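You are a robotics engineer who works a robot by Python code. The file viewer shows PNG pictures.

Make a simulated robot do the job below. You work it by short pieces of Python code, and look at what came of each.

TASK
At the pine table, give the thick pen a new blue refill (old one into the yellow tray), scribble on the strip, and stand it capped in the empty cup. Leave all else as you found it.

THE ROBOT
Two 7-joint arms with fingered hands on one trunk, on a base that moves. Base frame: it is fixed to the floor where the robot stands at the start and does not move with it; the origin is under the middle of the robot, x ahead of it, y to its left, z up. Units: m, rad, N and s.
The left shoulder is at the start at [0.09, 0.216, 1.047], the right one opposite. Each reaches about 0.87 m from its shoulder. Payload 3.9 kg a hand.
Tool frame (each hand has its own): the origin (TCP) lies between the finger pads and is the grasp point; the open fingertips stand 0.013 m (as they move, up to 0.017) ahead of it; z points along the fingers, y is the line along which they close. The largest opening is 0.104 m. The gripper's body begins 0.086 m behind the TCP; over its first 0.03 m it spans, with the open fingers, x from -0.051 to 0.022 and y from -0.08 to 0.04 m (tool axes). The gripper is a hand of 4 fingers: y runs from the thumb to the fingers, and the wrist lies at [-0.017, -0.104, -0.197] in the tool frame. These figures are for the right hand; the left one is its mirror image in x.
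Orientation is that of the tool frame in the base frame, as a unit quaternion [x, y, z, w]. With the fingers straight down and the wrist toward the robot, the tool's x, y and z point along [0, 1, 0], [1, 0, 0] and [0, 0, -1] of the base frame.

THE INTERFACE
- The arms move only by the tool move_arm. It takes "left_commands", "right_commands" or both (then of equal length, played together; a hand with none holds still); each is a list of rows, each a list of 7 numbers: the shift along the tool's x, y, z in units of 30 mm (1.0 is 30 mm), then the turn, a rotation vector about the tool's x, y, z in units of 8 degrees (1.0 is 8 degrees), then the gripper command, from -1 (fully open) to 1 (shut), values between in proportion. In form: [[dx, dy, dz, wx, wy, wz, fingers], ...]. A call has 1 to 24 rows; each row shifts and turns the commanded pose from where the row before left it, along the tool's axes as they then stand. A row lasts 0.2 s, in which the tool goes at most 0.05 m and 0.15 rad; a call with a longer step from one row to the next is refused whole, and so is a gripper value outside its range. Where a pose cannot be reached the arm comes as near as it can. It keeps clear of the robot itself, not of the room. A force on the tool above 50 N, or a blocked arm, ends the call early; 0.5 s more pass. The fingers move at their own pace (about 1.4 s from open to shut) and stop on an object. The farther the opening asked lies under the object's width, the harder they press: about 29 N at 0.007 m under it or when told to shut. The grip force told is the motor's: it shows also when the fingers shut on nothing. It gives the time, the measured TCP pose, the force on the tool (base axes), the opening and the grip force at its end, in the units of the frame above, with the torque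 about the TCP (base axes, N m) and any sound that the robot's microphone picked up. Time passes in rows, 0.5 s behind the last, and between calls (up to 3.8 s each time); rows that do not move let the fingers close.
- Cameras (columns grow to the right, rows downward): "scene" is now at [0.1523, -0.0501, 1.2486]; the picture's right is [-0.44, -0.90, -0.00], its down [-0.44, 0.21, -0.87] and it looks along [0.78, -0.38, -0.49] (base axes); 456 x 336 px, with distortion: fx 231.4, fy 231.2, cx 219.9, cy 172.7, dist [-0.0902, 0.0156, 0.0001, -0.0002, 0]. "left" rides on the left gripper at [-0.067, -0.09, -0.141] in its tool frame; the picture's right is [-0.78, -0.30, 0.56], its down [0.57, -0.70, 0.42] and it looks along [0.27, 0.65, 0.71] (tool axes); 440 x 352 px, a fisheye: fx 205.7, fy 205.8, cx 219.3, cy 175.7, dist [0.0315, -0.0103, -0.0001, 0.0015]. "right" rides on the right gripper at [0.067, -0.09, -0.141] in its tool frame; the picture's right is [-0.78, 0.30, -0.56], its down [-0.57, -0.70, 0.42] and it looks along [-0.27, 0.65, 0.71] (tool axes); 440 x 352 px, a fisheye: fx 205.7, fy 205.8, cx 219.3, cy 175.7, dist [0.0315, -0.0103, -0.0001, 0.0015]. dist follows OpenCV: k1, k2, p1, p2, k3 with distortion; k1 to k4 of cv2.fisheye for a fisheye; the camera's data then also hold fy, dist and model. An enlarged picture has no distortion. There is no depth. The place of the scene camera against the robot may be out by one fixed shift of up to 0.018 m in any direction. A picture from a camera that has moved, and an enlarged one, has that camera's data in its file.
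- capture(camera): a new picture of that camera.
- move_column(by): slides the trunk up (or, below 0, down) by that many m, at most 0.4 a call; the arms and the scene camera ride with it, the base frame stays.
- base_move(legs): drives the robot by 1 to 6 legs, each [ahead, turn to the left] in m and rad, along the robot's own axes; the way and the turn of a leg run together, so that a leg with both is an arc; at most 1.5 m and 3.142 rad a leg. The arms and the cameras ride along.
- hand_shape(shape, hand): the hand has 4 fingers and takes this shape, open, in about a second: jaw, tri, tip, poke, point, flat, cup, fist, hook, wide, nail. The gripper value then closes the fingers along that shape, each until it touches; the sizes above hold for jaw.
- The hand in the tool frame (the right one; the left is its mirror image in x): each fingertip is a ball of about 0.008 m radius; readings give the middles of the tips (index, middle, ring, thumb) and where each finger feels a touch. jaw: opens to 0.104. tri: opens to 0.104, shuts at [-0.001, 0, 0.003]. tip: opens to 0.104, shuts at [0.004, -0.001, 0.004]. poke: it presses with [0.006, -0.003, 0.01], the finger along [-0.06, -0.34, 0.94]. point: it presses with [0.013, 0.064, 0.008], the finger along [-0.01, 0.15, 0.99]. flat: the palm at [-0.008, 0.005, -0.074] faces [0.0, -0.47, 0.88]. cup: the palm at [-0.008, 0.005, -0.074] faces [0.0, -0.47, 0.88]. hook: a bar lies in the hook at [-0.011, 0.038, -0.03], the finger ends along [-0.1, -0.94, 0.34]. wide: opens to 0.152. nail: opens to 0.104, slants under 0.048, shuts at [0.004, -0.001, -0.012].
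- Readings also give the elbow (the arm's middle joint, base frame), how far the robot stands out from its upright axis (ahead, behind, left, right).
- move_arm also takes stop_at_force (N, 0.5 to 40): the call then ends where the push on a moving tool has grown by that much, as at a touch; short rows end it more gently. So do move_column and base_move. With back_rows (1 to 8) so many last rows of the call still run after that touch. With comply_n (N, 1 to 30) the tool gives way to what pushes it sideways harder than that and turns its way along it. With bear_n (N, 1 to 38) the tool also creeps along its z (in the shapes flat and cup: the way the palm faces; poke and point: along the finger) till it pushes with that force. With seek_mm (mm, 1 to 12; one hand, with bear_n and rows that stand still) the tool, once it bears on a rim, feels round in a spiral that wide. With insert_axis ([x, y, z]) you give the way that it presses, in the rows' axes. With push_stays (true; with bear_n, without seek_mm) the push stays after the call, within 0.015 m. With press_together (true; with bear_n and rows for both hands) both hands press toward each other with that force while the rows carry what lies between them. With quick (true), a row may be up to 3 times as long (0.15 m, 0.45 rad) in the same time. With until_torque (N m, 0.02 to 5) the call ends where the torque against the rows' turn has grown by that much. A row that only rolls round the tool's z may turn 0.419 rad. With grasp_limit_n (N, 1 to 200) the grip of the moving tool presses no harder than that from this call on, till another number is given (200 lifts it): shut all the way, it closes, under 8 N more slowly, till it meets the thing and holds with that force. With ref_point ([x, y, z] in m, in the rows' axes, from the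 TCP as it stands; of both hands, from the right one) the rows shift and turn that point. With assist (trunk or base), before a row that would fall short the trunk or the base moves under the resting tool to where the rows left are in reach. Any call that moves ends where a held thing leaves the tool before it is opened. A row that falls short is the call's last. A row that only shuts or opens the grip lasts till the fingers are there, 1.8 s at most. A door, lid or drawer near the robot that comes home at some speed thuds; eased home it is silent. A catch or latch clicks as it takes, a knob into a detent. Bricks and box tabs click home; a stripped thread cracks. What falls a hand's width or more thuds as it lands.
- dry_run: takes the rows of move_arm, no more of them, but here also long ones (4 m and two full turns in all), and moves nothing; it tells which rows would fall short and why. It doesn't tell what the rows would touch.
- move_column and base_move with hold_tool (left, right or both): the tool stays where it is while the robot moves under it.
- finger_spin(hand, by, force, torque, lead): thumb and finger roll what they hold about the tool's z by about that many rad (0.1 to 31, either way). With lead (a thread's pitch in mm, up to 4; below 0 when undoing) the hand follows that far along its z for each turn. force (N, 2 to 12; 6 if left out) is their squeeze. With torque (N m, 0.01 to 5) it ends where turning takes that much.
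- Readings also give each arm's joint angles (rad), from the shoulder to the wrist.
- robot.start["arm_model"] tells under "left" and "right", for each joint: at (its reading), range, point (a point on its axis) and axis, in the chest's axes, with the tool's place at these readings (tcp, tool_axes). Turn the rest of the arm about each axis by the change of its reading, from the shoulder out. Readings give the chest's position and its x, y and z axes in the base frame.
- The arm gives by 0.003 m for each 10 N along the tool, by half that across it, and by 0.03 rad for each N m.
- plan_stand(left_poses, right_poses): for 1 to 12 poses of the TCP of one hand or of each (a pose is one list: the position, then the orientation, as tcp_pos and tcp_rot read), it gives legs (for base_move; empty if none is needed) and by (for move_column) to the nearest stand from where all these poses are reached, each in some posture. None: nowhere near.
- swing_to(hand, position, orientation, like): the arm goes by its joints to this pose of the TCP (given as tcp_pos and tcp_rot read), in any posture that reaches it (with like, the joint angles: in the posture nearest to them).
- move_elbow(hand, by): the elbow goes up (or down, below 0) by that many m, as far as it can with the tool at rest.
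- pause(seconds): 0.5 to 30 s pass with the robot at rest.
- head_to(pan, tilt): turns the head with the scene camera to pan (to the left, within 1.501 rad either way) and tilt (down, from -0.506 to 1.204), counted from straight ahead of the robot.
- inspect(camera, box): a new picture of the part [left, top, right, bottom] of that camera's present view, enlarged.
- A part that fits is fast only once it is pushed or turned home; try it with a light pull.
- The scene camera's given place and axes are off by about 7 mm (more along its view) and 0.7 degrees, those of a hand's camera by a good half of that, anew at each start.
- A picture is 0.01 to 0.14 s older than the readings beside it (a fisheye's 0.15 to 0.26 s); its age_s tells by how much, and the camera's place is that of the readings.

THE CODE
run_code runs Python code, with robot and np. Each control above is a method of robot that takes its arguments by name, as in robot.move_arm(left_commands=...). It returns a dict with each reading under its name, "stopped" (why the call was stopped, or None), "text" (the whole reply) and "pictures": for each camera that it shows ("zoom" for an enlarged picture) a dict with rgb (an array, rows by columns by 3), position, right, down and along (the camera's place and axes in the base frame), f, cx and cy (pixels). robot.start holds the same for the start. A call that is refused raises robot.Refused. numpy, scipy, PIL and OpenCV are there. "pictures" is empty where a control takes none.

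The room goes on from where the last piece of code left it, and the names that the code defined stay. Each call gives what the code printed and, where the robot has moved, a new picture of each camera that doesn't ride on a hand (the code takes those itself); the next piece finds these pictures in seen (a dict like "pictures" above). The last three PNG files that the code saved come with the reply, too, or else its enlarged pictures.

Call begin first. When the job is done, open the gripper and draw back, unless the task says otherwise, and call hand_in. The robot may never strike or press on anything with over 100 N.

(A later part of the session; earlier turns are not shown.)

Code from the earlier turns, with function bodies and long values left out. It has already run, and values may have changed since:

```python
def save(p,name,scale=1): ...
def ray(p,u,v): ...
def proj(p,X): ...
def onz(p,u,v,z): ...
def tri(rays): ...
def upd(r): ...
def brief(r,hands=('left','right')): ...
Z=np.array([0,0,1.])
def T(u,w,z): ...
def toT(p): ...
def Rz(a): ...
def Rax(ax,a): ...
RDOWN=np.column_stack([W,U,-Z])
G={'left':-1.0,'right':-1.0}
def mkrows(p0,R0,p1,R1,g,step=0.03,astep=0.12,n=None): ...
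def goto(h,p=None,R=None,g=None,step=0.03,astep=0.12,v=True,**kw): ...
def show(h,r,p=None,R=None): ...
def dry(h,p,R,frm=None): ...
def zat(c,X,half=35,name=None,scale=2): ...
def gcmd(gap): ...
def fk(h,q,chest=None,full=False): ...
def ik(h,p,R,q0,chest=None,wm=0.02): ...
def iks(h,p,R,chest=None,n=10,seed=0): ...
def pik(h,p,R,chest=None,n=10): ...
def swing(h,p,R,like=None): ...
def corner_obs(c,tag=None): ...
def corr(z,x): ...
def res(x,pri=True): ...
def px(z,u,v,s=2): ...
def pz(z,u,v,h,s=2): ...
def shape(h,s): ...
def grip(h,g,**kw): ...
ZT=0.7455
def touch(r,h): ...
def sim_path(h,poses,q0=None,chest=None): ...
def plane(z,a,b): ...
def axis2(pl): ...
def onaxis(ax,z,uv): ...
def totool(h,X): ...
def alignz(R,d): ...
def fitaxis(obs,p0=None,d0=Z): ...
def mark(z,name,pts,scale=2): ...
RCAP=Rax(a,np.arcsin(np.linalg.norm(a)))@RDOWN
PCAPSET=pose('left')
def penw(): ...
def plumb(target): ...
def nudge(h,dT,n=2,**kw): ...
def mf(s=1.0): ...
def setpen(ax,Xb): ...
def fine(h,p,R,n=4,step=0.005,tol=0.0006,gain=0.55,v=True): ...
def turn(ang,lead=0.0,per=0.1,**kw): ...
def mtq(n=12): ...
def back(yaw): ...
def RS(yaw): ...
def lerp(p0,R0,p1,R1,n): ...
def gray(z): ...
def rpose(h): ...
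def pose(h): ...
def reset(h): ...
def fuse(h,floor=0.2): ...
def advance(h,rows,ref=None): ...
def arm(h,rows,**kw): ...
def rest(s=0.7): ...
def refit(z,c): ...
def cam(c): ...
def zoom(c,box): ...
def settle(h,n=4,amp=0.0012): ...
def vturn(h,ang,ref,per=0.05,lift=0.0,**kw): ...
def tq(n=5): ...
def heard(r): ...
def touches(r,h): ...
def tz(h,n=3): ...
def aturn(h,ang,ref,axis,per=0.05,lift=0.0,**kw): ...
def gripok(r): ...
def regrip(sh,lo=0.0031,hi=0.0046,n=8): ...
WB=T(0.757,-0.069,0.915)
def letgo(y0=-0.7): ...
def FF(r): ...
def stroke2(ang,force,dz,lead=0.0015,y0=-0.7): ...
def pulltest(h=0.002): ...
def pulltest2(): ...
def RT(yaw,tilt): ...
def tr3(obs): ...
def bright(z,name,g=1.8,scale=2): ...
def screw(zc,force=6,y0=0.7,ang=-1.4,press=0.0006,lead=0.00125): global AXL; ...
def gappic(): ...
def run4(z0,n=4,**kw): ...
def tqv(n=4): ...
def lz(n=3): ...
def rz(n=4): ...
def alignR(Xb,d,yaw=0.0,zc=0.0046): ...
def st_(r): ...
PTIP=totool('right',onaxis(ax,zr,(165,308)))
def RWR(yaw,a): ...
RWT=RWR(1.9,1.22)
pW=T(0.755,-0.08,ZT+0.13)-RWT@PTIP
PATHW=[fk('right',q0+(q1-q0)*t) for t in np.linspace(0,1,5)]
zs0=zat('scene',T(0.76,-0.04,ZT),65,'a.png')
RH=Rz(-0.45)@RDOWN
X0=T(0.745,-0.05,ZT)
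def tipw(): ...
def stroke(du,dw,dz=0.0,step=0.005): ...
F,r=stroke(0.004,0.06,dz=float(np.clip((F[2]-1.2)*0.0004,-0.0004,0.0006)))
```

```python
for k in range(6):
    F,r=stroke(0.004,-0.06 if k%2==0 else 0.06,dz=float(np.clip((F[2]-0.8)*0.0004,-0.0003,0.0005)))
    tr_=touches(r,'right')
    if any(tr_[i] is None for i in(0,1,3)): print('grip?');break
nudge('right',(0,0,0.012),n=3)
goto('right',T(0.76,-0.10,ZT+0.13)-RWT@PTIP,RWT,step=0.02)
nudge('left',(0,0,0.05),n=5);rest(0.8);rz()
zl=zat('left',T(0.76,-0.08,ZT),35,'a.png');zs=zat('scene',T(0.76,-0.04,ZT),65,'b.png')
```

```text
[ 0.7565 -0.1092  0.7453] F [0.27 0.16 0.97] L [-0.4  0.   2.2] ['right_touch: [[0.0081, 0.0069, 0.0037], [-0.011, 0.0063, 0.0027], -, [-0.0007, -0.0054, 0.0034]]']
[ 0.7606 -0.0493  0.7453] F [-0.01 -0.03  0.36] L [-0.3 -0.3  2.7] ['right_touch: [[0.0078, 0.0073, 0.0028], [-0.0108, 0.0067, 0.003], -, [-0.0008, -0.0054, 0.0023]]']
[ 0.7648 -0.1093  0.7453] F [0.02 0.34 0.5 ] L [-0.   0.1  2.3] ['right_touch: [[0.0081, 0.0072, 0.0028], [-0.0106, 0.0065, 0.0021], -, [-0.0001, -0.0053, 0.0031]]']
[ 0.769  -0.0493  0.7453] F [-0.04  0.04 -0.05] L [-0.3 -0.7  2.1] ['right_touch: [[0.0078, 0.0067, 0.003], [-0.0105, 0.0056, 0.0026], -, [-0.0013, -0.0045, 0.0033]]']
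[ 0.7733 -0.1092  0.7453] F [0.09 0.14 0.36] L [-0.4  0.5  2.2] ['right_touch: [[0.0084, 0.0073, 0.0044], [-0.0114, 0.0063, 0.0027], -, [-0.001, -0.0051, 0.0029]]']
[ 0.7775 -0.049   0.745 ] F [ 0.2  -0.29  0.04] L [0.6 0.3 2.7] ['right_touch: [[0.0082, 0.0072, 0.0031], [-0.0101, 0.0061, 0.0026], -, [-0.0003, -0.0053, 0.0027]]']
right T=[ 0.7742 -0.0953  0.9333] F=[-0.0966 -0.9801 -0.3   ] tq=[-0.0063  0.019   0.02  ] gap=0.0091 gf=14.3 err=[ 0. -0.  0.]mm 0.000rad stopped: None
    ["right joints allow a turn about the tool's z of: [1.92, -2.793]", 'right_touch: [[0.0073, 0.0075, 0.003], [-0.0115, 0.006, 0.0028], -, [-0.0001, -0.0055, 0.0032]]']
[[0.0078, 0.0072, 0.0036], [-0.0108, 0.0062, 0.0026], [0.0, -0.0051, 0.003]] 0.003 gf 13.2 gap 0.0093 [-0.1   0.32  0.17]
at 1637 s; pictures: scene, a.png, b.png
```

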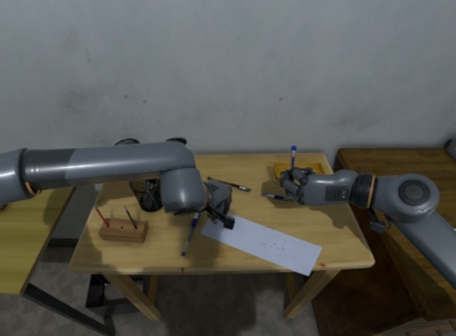

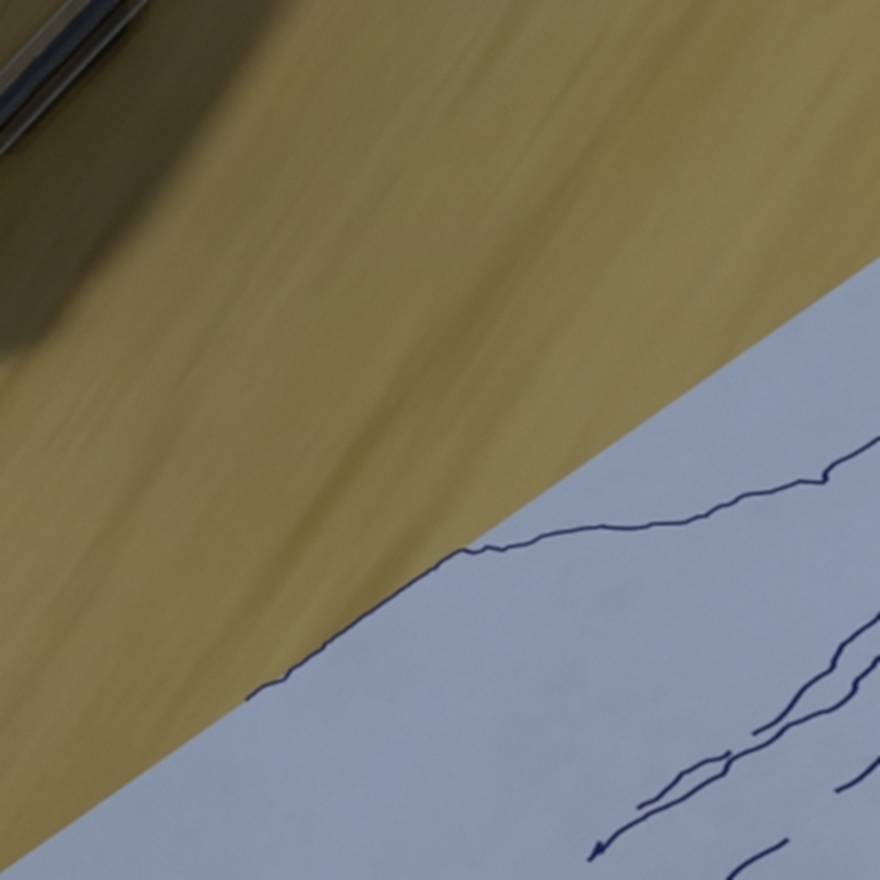

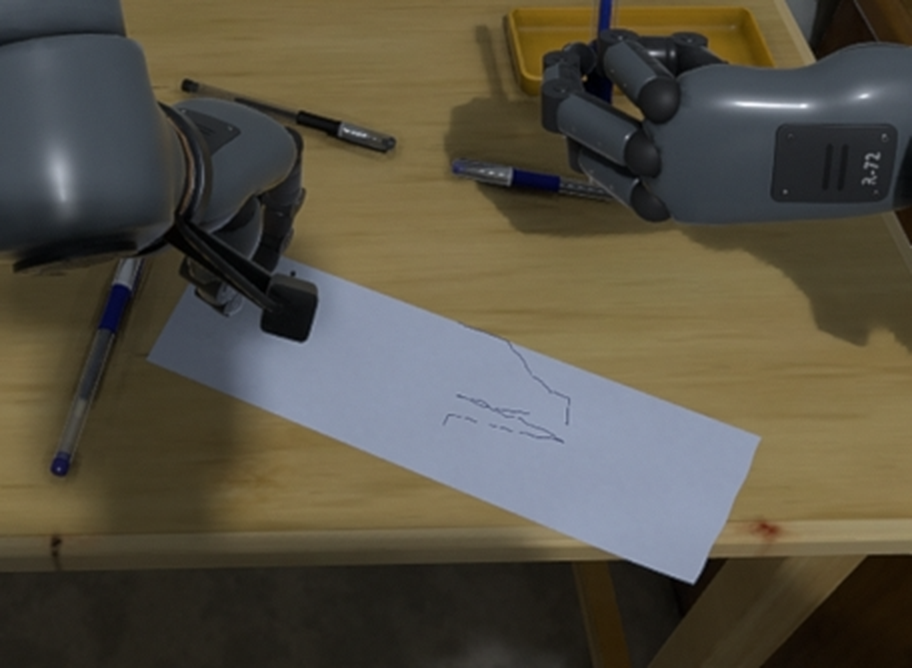

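```python
C0=[pz(zs0,*uv,ZT) for uv in [(170,260),(698,252),(712,390),(167,405)]]
C1=[pz(zs,*uv,ZT) for uv in [(760,437),(696,583),(147,358)]]
print(np.round(C0,4),np.round(C1,4))
goto('left',T(0.77,0.16,0.95),Rz(-0.3)@RDOWN,step=0.03)
goto('right',T(0.76,-0.20,ZT+0.16)-RWT@PTIP,RWT,step=0.02);rest(0.7)
zs=zat('scene',T(0.76,-0.04,ZT),65,'a.png');z2=zat('scene',T(0.765,-0.06,ZT),18,'b.png')
```

```text
[[ 0.8075  0.1194  0.7455]
 [ 0.8088 -0.198   0.7455]
 [ 0.7183 -0.1796  0.7455]
 [ 0.7131  0.1173  0.7455]] [[ 0.6893 -0.1952  0.7455]
 [ 0.6157 -0.1406  0.7455]
 [ 0.7399  0.1294  0.7455]]
left T=[0.77 0.16 0.95] F=[ 0.7588 -0.0646 -0.3   ] tq=[0.0285 0.0094 0.01  ] gap=0.014 gf=0.1 err=[0. 0. 0.]mm 0.000rad stopped: None
    ["left joints allow a turn about the tool's z of: [0.349, -5.76]"]
right T=[ 0.7742 -0.1953  0.9633] F=[-0.0944  0.2848 -0.2   ] tq=[-0.0158  0.0158  0.    ] gap=0.0093 gf=14.1 err=[0. 0. 0.]mm 0.000rad stopped: None
    ["right joints allow a turn about the tool's z of: [2.618, -2.793]", 'right_touch: [[0.0085, 0.0078, 0.003], [-0.011, 0.0056, 0.0026], -, [0.0004, -0.005, 0.0034]]']
at 1641 s; pictures: scene, a.png, b.png
```

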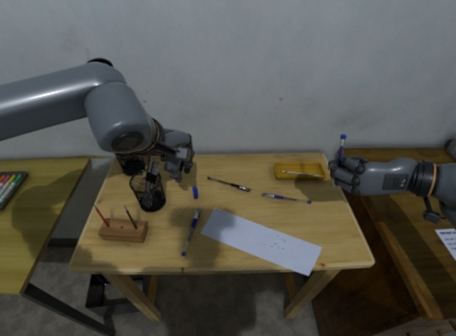

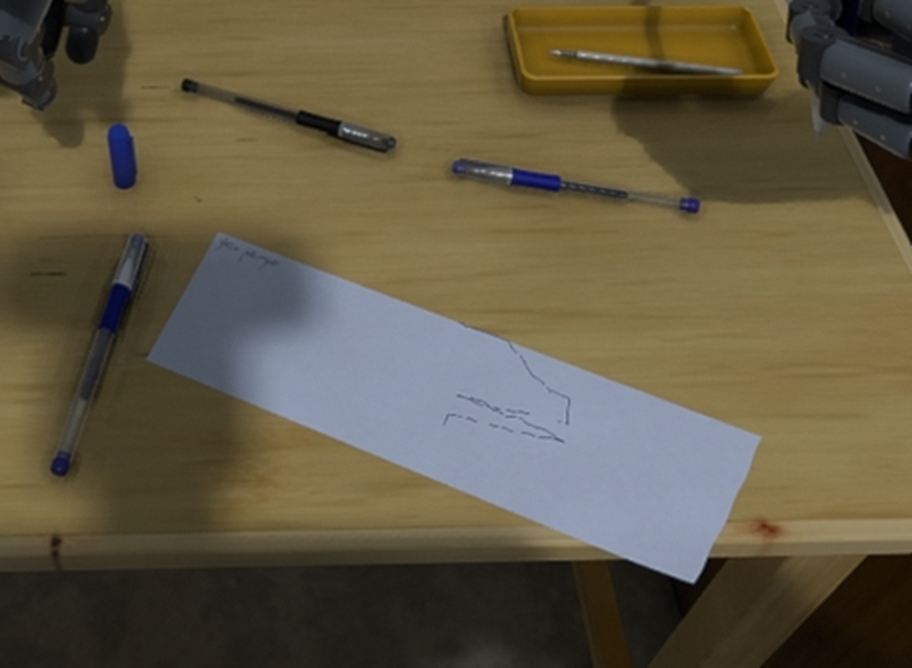

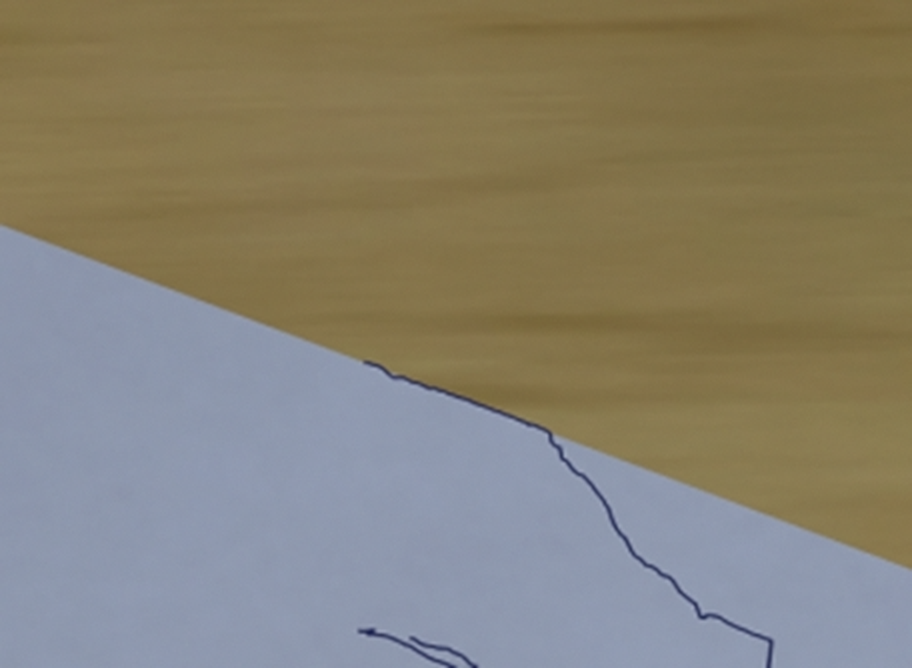

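```python
def rigid(A,B):
    A=np.array(A)[:,:2];B=np.array(B)[:,:2];a=A-A.mean(0);b=B-B.mean(0)
    th=np.arctan2((a[:,0]*b[:,1]-a[:,1]*b[:,0]).sum(),(a*b).sum());M=np.array([[np.cos(th),-np.sin(th)],[np.sin(th),np.cos(th)]]);t=B.mean(0)-M@A.mean(0)
    return th,M,t
CN=[pz(zs,*uv,ZT) for uv in [(219,233),(760,437),(147,358)]];CO=[C0[0],C0[1],C0[3]]
th,M,t=rigid(CN,CO);piv=np.linalg.solve(np.eye(2)-M,t);print(th,piv,(np.array(CN)[:,:2]@M.T+t-np.array(CO)[:,:2]).round(4))
go=np.array([0.7605,-0.005]);gn=M.T@(go-t);print(gn)
RH=Rz(-th)@RDOWN
r=arm('left',[[0,0,0,0,0,0,gcmd(0.05)]],grasp_limit_n=5);print(r['left_fingertips'])
goto('left',T(gn[0],gn[1]+0.03,0.90),RH,step=0.03)
r=goto('left',T(gn[0],gn[1],0.768),RH,step=0.02);print(r['left_joint angles'])
r=nudge('left',(0,0,-0.016),n=22,stop_at_force=2.5);heard(r)
def lw(n=4):
    F=[];Q=[]
    for i in range(n):
        r=upd(robot.pause(seconds=0.5));F.append(r['left_mean force']);Q.append(r['left_torque'])
    R=pose('left')[1];F=np.mean(F,0);Q=np.mean(Q,0);print('F',toT(F).round(2),'Q tool',(R.T@Q).round(3),'z',pose('left')[0][2].round(4),touch(r,'left'));return toT(F),R.T@Q
lw();nudge('left',(0,0,-0.001),n=2);lw()
save(cam('left'),'a.png',2);zr=zat('right',T(gn[0],gn[1],ZT+0.01),50,'b.png')
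```

```text
0.44849787455662016 [0.7532 0.0662] [[-0.0005 -0.0009]
 [-0.      0.0009]
 [ 0.0006 -0.0001]]
[ 0.7289 -0.0011]
[[-0.0098, 0.033, 0.0036], [0.0107, 0.0335, 0.0039], [0.0302, -0.0068, -0.0543], [-0.0002, -0.0329, 0.0034]]
left T=[0.7289 0.0289 0.9   ] F=[0.3797 0.1258 0.    ] tq=[0.0222 0.0284 0.01  ] gap=0.0492 gf=0.1 err=[ 0. -0.  0.]mm 0.000rad stopped: None
    ["left joints allow a turn about the tool's z of: [0.524, -5.411]"]
left T=[ 0.7289 -0.0011  0.768 ] F=[-0.1264  0.0635  0.    ] tq=[0.   0.   0.03] gap=0.0492 gf=0.1 err=[ 0. -0. -0.]mm 0.000rad stopped: None
    ["left joints allow a turn about the tool's z of: [0.524, -5.934]"]
[1.258, 0.668, -1.438, 1.824, -2.412, 1.056, -1.943]
    [] stopped in row 17 (left hand): the force on the tool changed by as much as was asked; the commanded pose now lies on the row's line, as far along as the tool got
F [-0.08  0.07  1.47] Q tool [-0.051  0.011 -0.01 ] z 0.7571 []
F [0.1  0.36 2.36] Q tool [-0.073  0.032 -0.   ] z 0.7561 []
at 1654 s; pictures: scene, a.png, b.png
```

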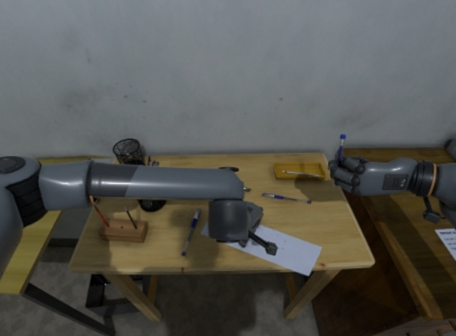

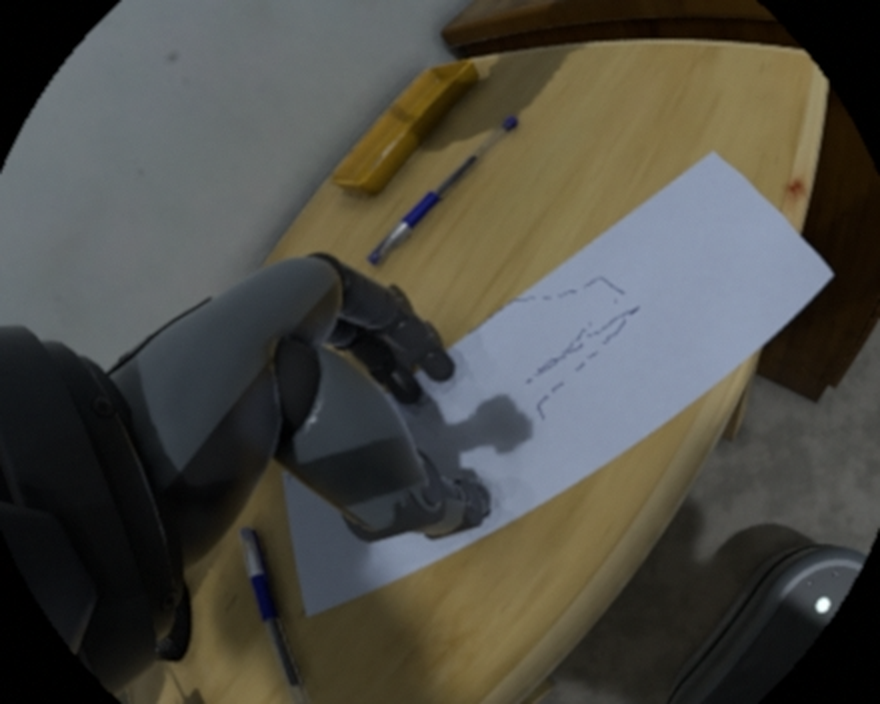

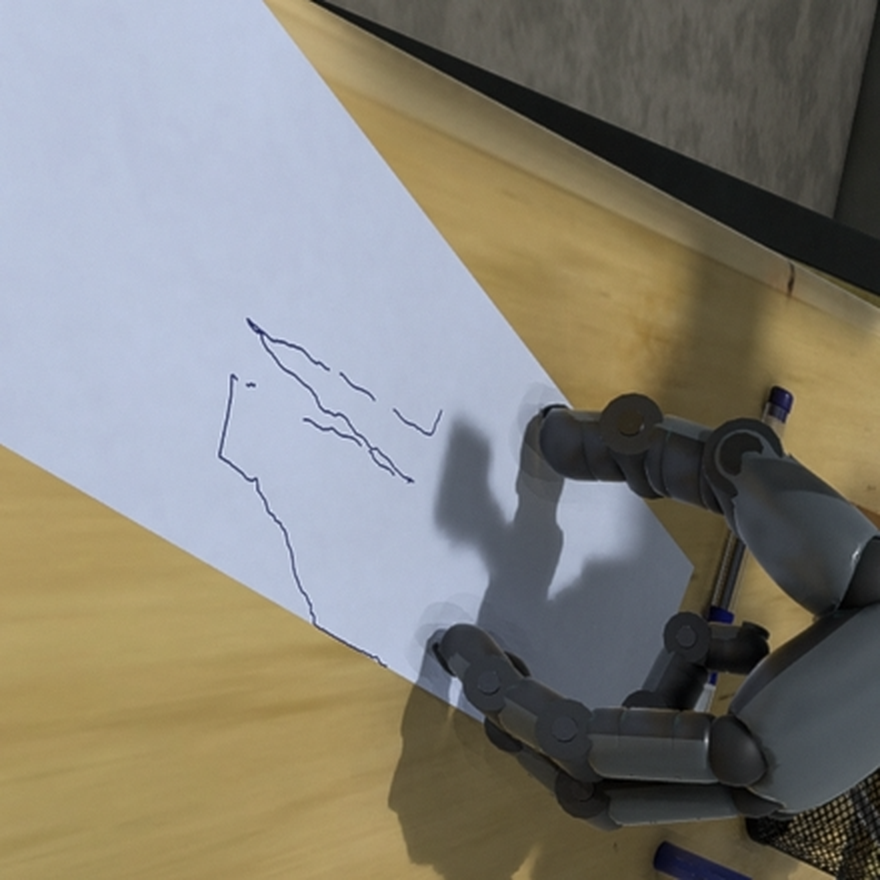

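```python
for k in range(6):
    F,Q=lw(4);yc=-Q[0]/max(F[2],0.5);print('  yc',round(yc,4))
    if abs(yc)<0.012 and 3<F[2]<5.5: break
    ang=-float(np.clip(yc*0.6,-0.02,0.02));dz=float(np.clip((4-F[2])*0.0003,-0.0005,0.0005))
    arm('left',[[0,0,dz/0.03,ang/np.radians(8),0,0,G['left']]])
```

```text
F [-0.13  0.47  2.76] Q tool [-0.068  0.034  0.002] z 0.7561 []
  yc 0.0246
F [ 0.04 -0.24  4.24] Q tool [ 0.161 -0.023 -0.012] z 0.7557 ['left_touch: [-, -, -, [-0.0031, -0.0385, 0.0121]]']
  yc -0.038
F [ 0.33 -0.    2.62] Q tool [-0.087  0.021 -0.02 ] z 0.7558 []
  yc 0.0332
F [ 0.52 -0.57  4.35] Q tool [ 0.155 -0.041 -0.025] z 0.7554 ['left_touch: [-, -, -, [-0.0043, -0.0383, 0.0132]]']
  yc -0.0356
F [ 0.45 -0.14  4.12] Q tool [-0.158  0.009  0.01 ] z 0.7555 []
  yc 0.0383
F [0.8  0.18 5.29] Q tool [ 0.197 -0.019  0.033] z 0.7555 ['left_touch: [-, -, -, [-0.0038, -0.0384, 0.0129]]']
  yc -0.0372
at 1669 s; pictures: scene
```

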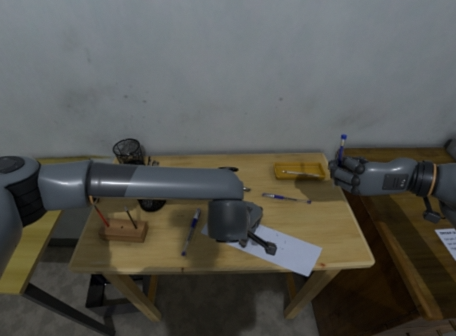

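```python
stp=0.010
F,Q=np.array([0,0,5.3]),np.array([0.197,0,0])
for k in range(6):
    yc=-Q[0]/max(F[2],0.5)
    if abs(yc)<0.012 and 4<F[2]<7.5: break
    ang=-np.sign(yc)*min(stp,abs(yc)*F[2]*0.03+0.0005 if abs(yc)<0.028 else stp);dz=float(np.clip((5.5-F[2])*0.0003,-0.0005,0.0005))
    arm('left',[[0,0,dz/0.03,float(ang/np.radians(8)),0,0,G['left']]]);stp=max(stp*0.55,0.002)
    F,Q=lw(4);print('  yc',round(-Q[0]/max(F[2],0.5),4))
```

```text
F [0.78 0.34 4.33] Q tool [-0.141 -0.004 -0.04 ] z 0.7559 []
  yc 0.0326
F [0.24 0.54 4.84] Q tool [-0.152  0.021 -0.028] z 0.7555 []
  yc 0.0315
F [0.33 0.37 4.3 ] Q tool [-0.152  0.011 -0.018] z 0.7553 []
  yc 0.0354
F [0.13 0.57 5.06] Q tool [-0.136 -0.008 -0.045] z 0.7549 []
  yc 0.0269
F [0.01 0.33 4.94] Q tool [-0.162  0.034 -0.023] z 0.7548 []
  yc 0.0327
F [-0.02  0.63  5.14] Q tool [-0.075  0.055 -0.033] z 0.7546 ['left_touch: [-, -, -, [-0.0036, -0.0375, 0.0138]]']
  yc 0.0146
at 1684 s; pictures: scene
```

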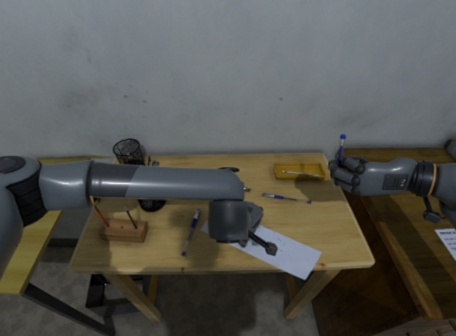

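```python
zsa=zat('scene',T(0.72,-0.04,ZT),70,'a.png')
def rotpaper(ang,piv,n):
    p,R=pose('left');ref=R.T@(T(piv[0],piv[1],p[2])-p)
    r=vturn('left',ang,ref,per=abs(ang)/n+1e-9,stop_at_force=8);heard(r);return r
r=rotpaper(0.15,piv,8);lw(2)
zsb=zat('scene',T(0.72,-0.04,ZT),70,'b.png')
```

```text
F [-1.19 -0.1   5.16] Q tool [ 0.015 -0.047  0.05 ] z 0.7546 ['left_touch: [-, -, -, [-0.0041, -0.0345, 0.0133]]']
at 1687 s; pictures: scene, a.png, b.png
```

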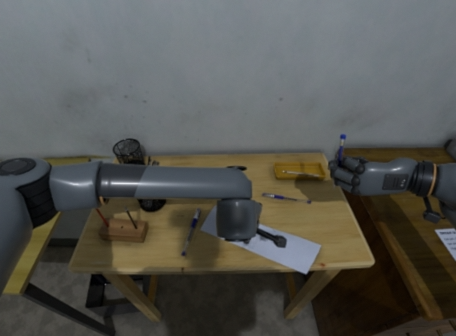

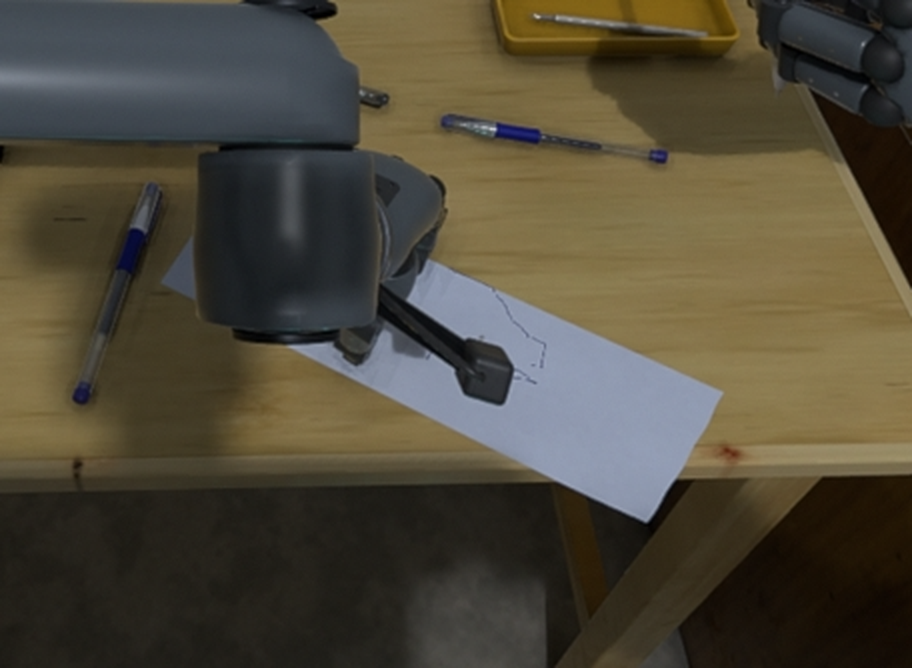

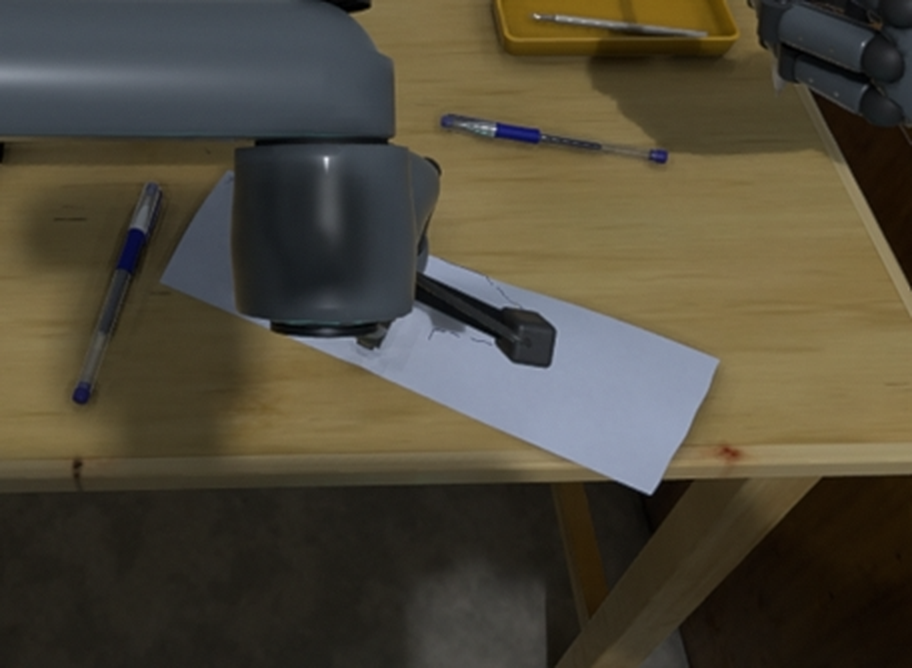

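```python
CO3=[C0[1],C0[2],C0[3]]
CN=[pz(zsb,*uv,ZT) for uv in [(718,360),(651,495),(161,282)]]
th,M,t=rigid(CN,CO3);piv=np.linalg.solve(np.eye(2)-M,t);print(th,piv)
r=rotpaper(0.25,piv,12);lw(2)
zsb=zat('scene',T(0.72,-0.04,ZT),70,'b.png');zr=zat('right',T(0.73,-0.04,ZT),110,'a.png')
```

```text
0.4683306539498793 [0.7602 0.0469]
F [-1.06  0.8   5.12] Q tool [ 0.077 -0.008  0.035] z 0.7546 ['left_touch: [-, -, -, [-0.0032, -0.0367, 0.0123]]']
at 1691 s; pictures: scene, b.png, a.png
```

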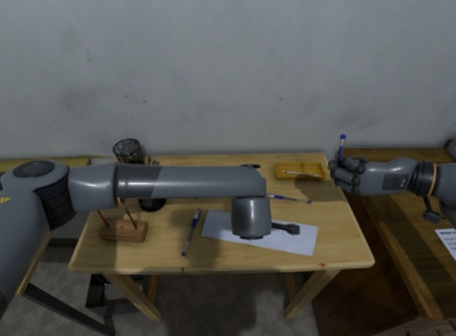

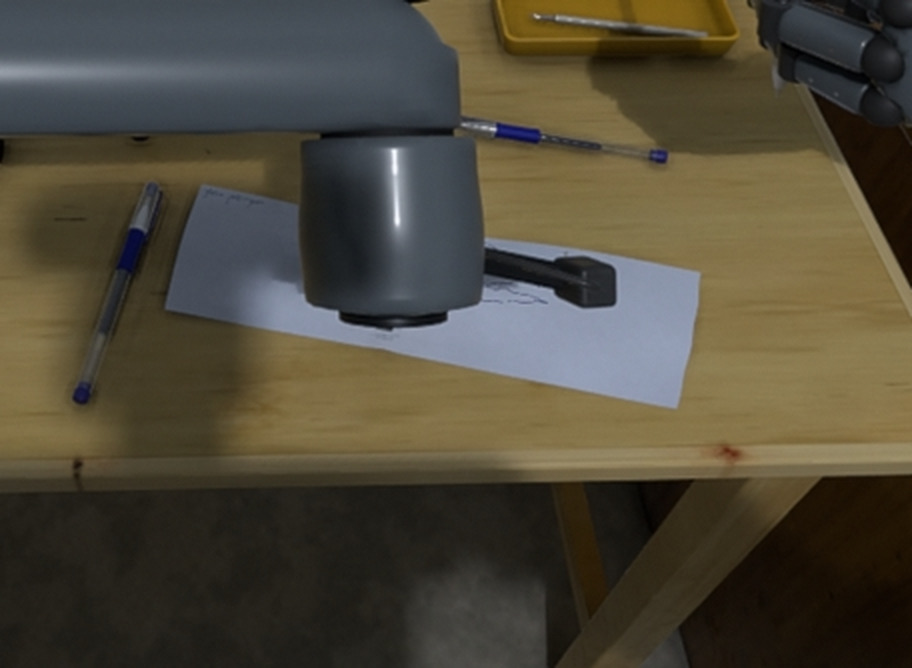

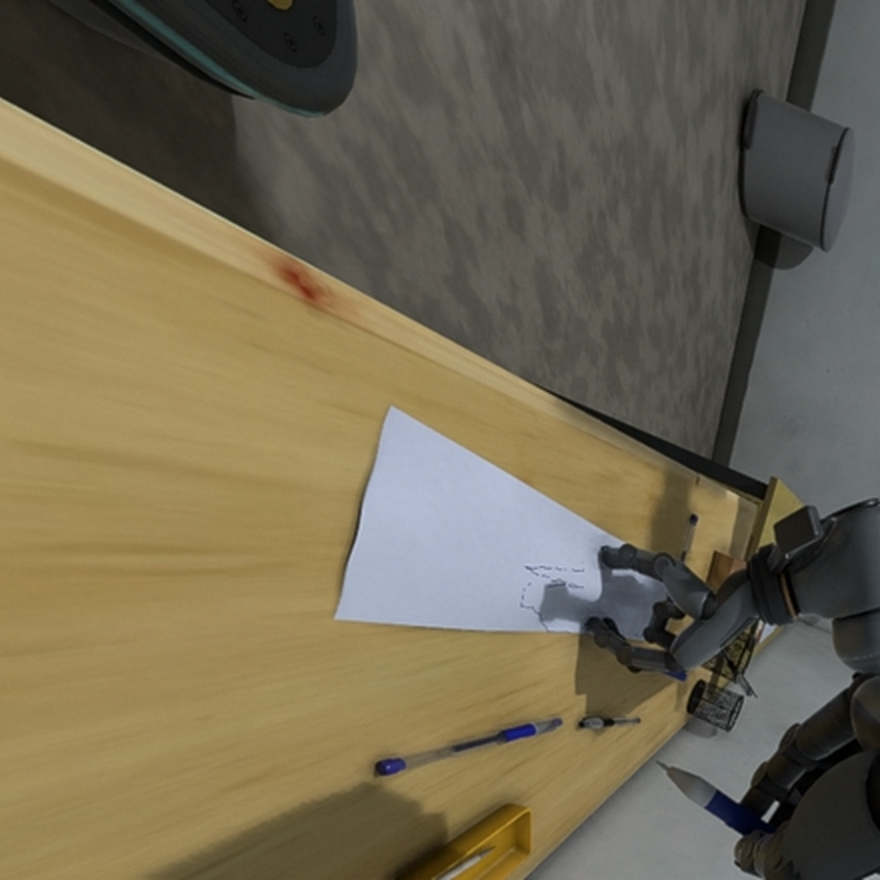

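```python
CN=[pz(zsb,*uv,ZT) for uv in [(202,185),(700,272),(678,408),(166,310)]]
th,M,t=rigid(CN,C0);piv=np.linalg.solve(np.eye(2)-M,t);print(th,piv,toT(pose('left')[0]))
r=rotpaper(th*1.05,piv,12);lw(2)
zsb=zat('scene',T(0.72,-0.04,ZT),70);mark(zsb,'b.png',[T(*c) for c in C0]);zr=zat('right',T(0.76,-0.02,ZT),50,'a.png')
```

```text
0.2310174226001225 [0.7627 0.0483] [ 0.7545 -0.0079  0.7546]
F [-1.36  0.12  5.1 ] Q tool [0.027 0.012 0.03 ] z 0.7546 ['left_touch: [-, -, -, [-0.0036, -0.0369, 0.0134]]']
at 1695 s; pictures: scene, b.png, a.png
```

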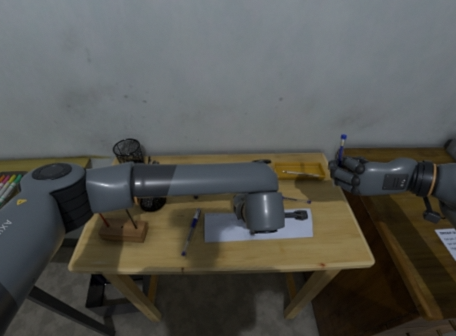

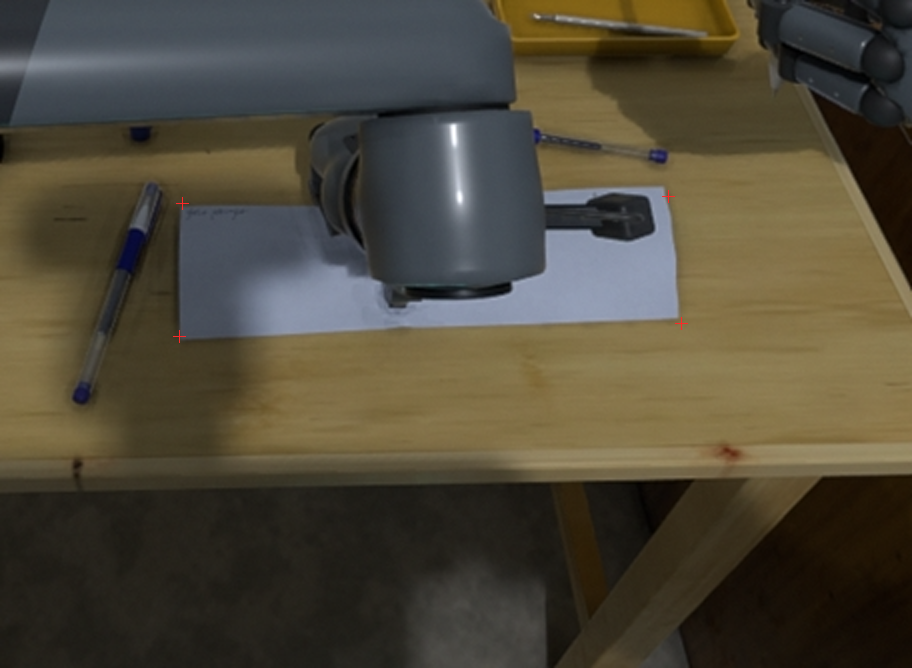

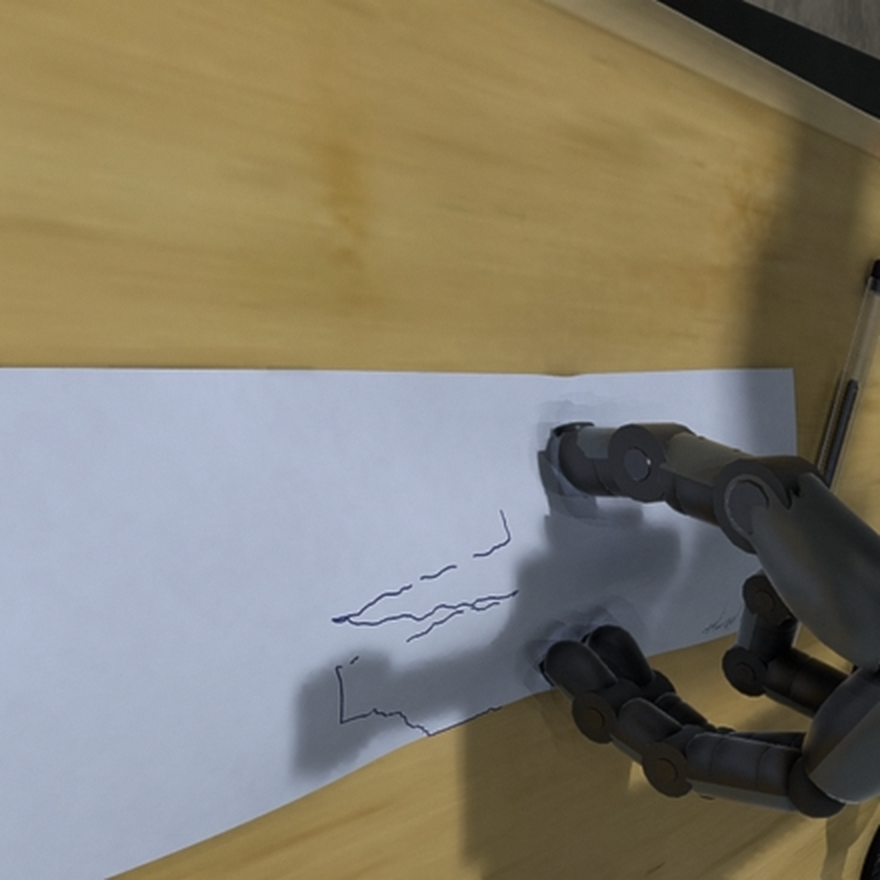

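```python
r=rotpaper(-0.015,np.array([0.76,0.05]),2)
nudge('left',(0,0,0.004),n=4);nudge('left',(0,0,0.06),n=4)
goto('left',T(0.82,0.14,0.93),Rz(-0.3)@RDOWN,step=0.025);rest(0.8)
zsb=zat('scene',T(0.76,-0.04,ZT),60);mark(zsb,'b.png',[T(*c) for c in C0]);zr=zat('right',T(0.765,-0.07,ZT),35,'a.png')
print('cap set',toT(PCAPSET[0]) if isinstance(PCAPSET,tuple) else PCAPSET, RCAP if not isinstance(PCAPSET,tuple) else [toT(PCAPSET[1][:,i]) for i in range(3)])
```

```text
left T=[0.82 0.14 0.93] F=[-0.9172 -0.0933 -0.1   ] tq=[-0.0253 -0.0189 -0.02  ] gap=0.0494 gf=0.1 err=[-0. -0. -0.]mm 0.000rad stopped: None
    ["left joints allow a turn about the tool's z of: [0.349, -5.76]"]
cap set [0.8651 0.1488 0.7801] [array([ 0.0009,  0.9989, -0.0472]), array([0.999 , 0.0012, 0.0448]), array([ 0.0449, -0.0472, -0.9979])]
at 1701 s; pictures: scene, b.png, a.png
```

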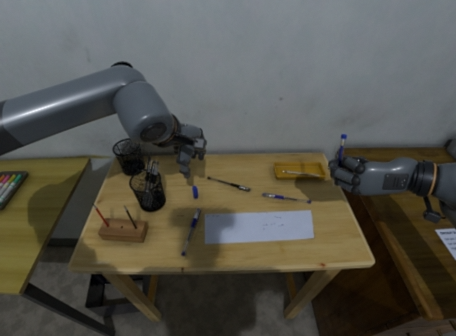

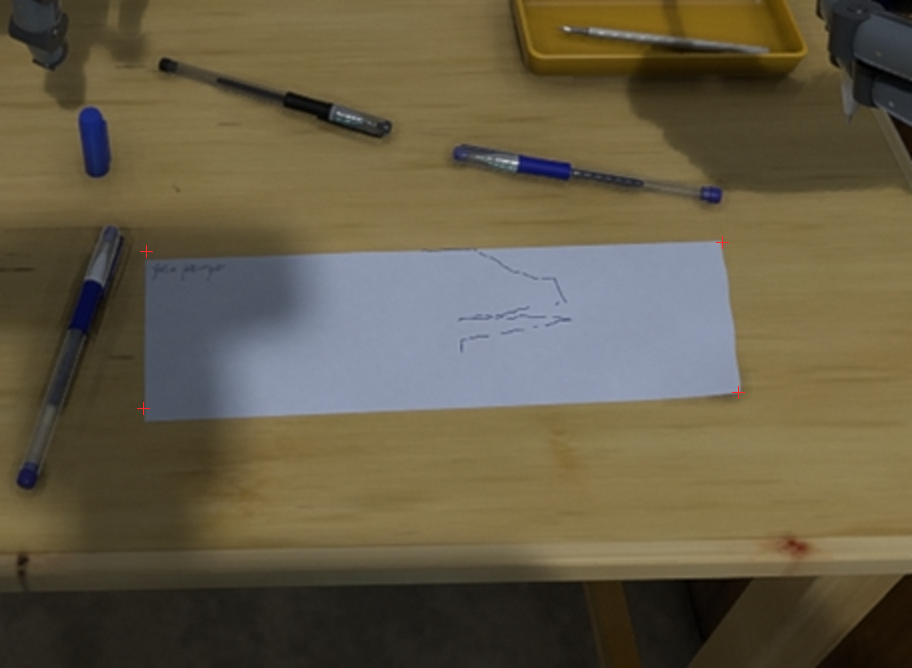

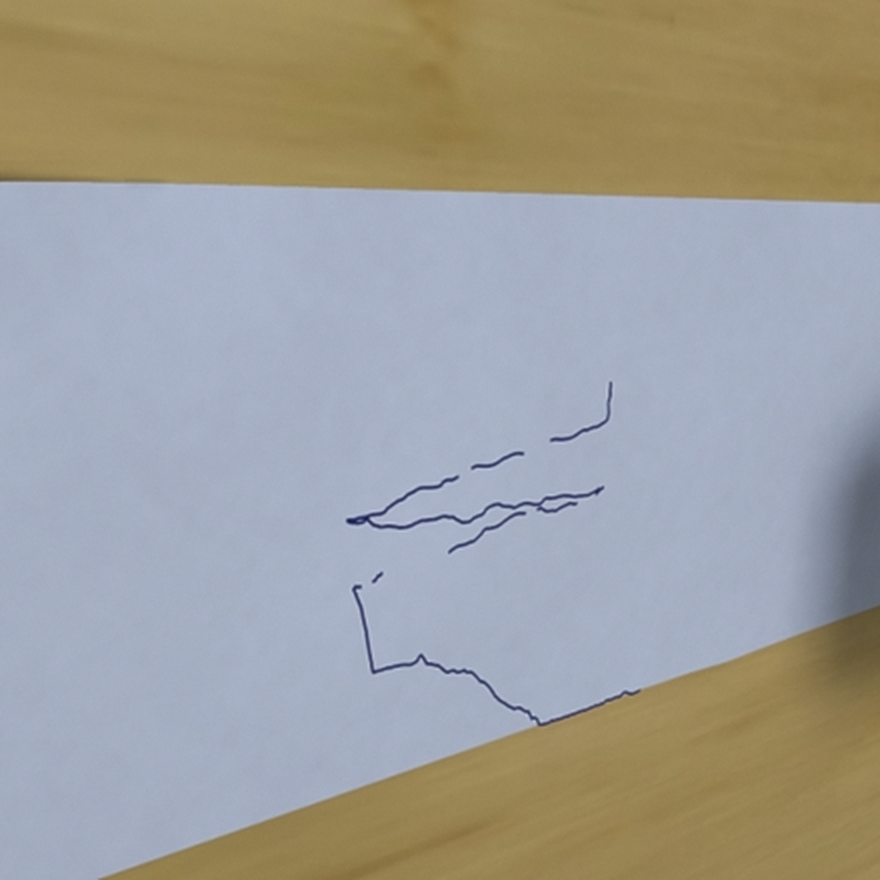

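```python
r=goto('right',pW,RWT,step=0.02)
for p,R in PATHW[-2:0:-1]:
    r=goto('right',p,R,step=0.02,astep=0.1,v=False);heard(r);print(r['right_joint angles'],'REACH' if 'out of reach' in r['text'] else '')
r=goto('right',PATHW[0][0],PATHW[0][1],step=0.02,astep=0.1)
p2,R2=plumb(WB);r=goto('right',p2,R2,step=0.015);print(r['right_joint angles'],toT(np.array(r['right_elbow'])));settle('right',2);rz()
arm('left',[[0,0,0,0,0,0,gcmd(0.03)]],grasp_limit_n=7)
RC=RDOWN
r=goto('left',T(0.8641,0.1472,0.83),RC,step=0.02);settle('left',3)
XCAP=T(0.8656,0.1487,0.794)
zl=zat('left',XCAP-Z*0.015,40);mark(zl,'a.png',[XCAP,XCAP-Z*0.0485]);zr=zat('right',XCAP,25);mark(zr,'b.png',[XCAP,XCAP-Z*0.0485]);zs=zat('scene',XCAP,25);mark(zs,'c.png',[XCAP,XCAP-Z*0.0485])
```

```text
right T=[ 0.7692 -0.0753  0.9333] F=[-0.3151  0.633  -0.6   ] tq=[ 0.0126 -0.038   0.01  ] gap=0.0094 gf=13.5 err=[ 0. -0. -0.]mm 0.000rad stopped: None
    ["right joints allow a turn about the tool's z of: [1.745, -4.014]", 'right_touch: [[0.0081, 0.0064, 0.0027], [-0.0111, 0.0055, 0.0027], -, [-0.0009, -0.0043, 0.0028]]']
[-0.038, 0.972, -0.222, 2.068, -0.953, 0.749, 1.204] 
[-0.031, 1.002, -0.288, 2.039, -0.682, 0.75, 1.679] 
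[-0.084, 1.058, -0.328, 2.012, -0.422, 0.66, 2.142] 
right T=[ 0.7384 -0.1096  0.948 ] F=[ 0.6313 -0.6336 -0.1   ] tq=[-0.019  -0.0063  0.01  ] gap=0.0097 gf=14.3 err=[-0.  0. -0.]mm 0.000rad stopped: None
    ["right joints allow a turn about the tool's z of: [0.524, -6.283]", 'right_touch: [[0.008, 0.0072, 0.0028], [-0.0112, 0.0069, 0.0024], -, [-0.0004, -0.0063, 0.0025]]']
right T=[ 0.7581 -0.0718  0.8846] F=[ 0.2837 -0.5381 -0.2   ] tq=[-0.0159 -0.0474  0.01  ] gap=0.0097 gf=13.9 err=[0. 0. 0.]mm 0.000rad stopped: None
    ["right joints allow a turn about the tool's z of: [0.698, -2.269]", 'right_touch: [[0.008, 0.0079, 0.0035], [-0.0109, 0.0063, 0.0022], -, [0.0003, -0.006, 0.0039]]']
[-0.082, 0.904, -0.506, 1.817, -0.171, 0.532, 2.443] [ 0.3352 -0.3772  0.9291]
[[0.0082, 0.0068, 0.003], [-0.0112, 0.0058, 0.0033], [0.0001, -0.0063, 0.003]] 0.0031 gf 14.0 gap 0.0097 [ 0.07 -0.17  0.08]
left T=[0.8641 0.1472 0.83  ] F=[0.3802 0.4421 0.3   ] tq=[-0.0032 -0.0221  0.01  ] gap=0.0299 gf=0.0 err=[-0. -0.  0.]mm 0.000rad stopped: None
    ["left joints allow a turn about the tool's z of: [0.524, -2.443]"]
at 1723 s; pictures: scene, a.png, b.png, c.png
```

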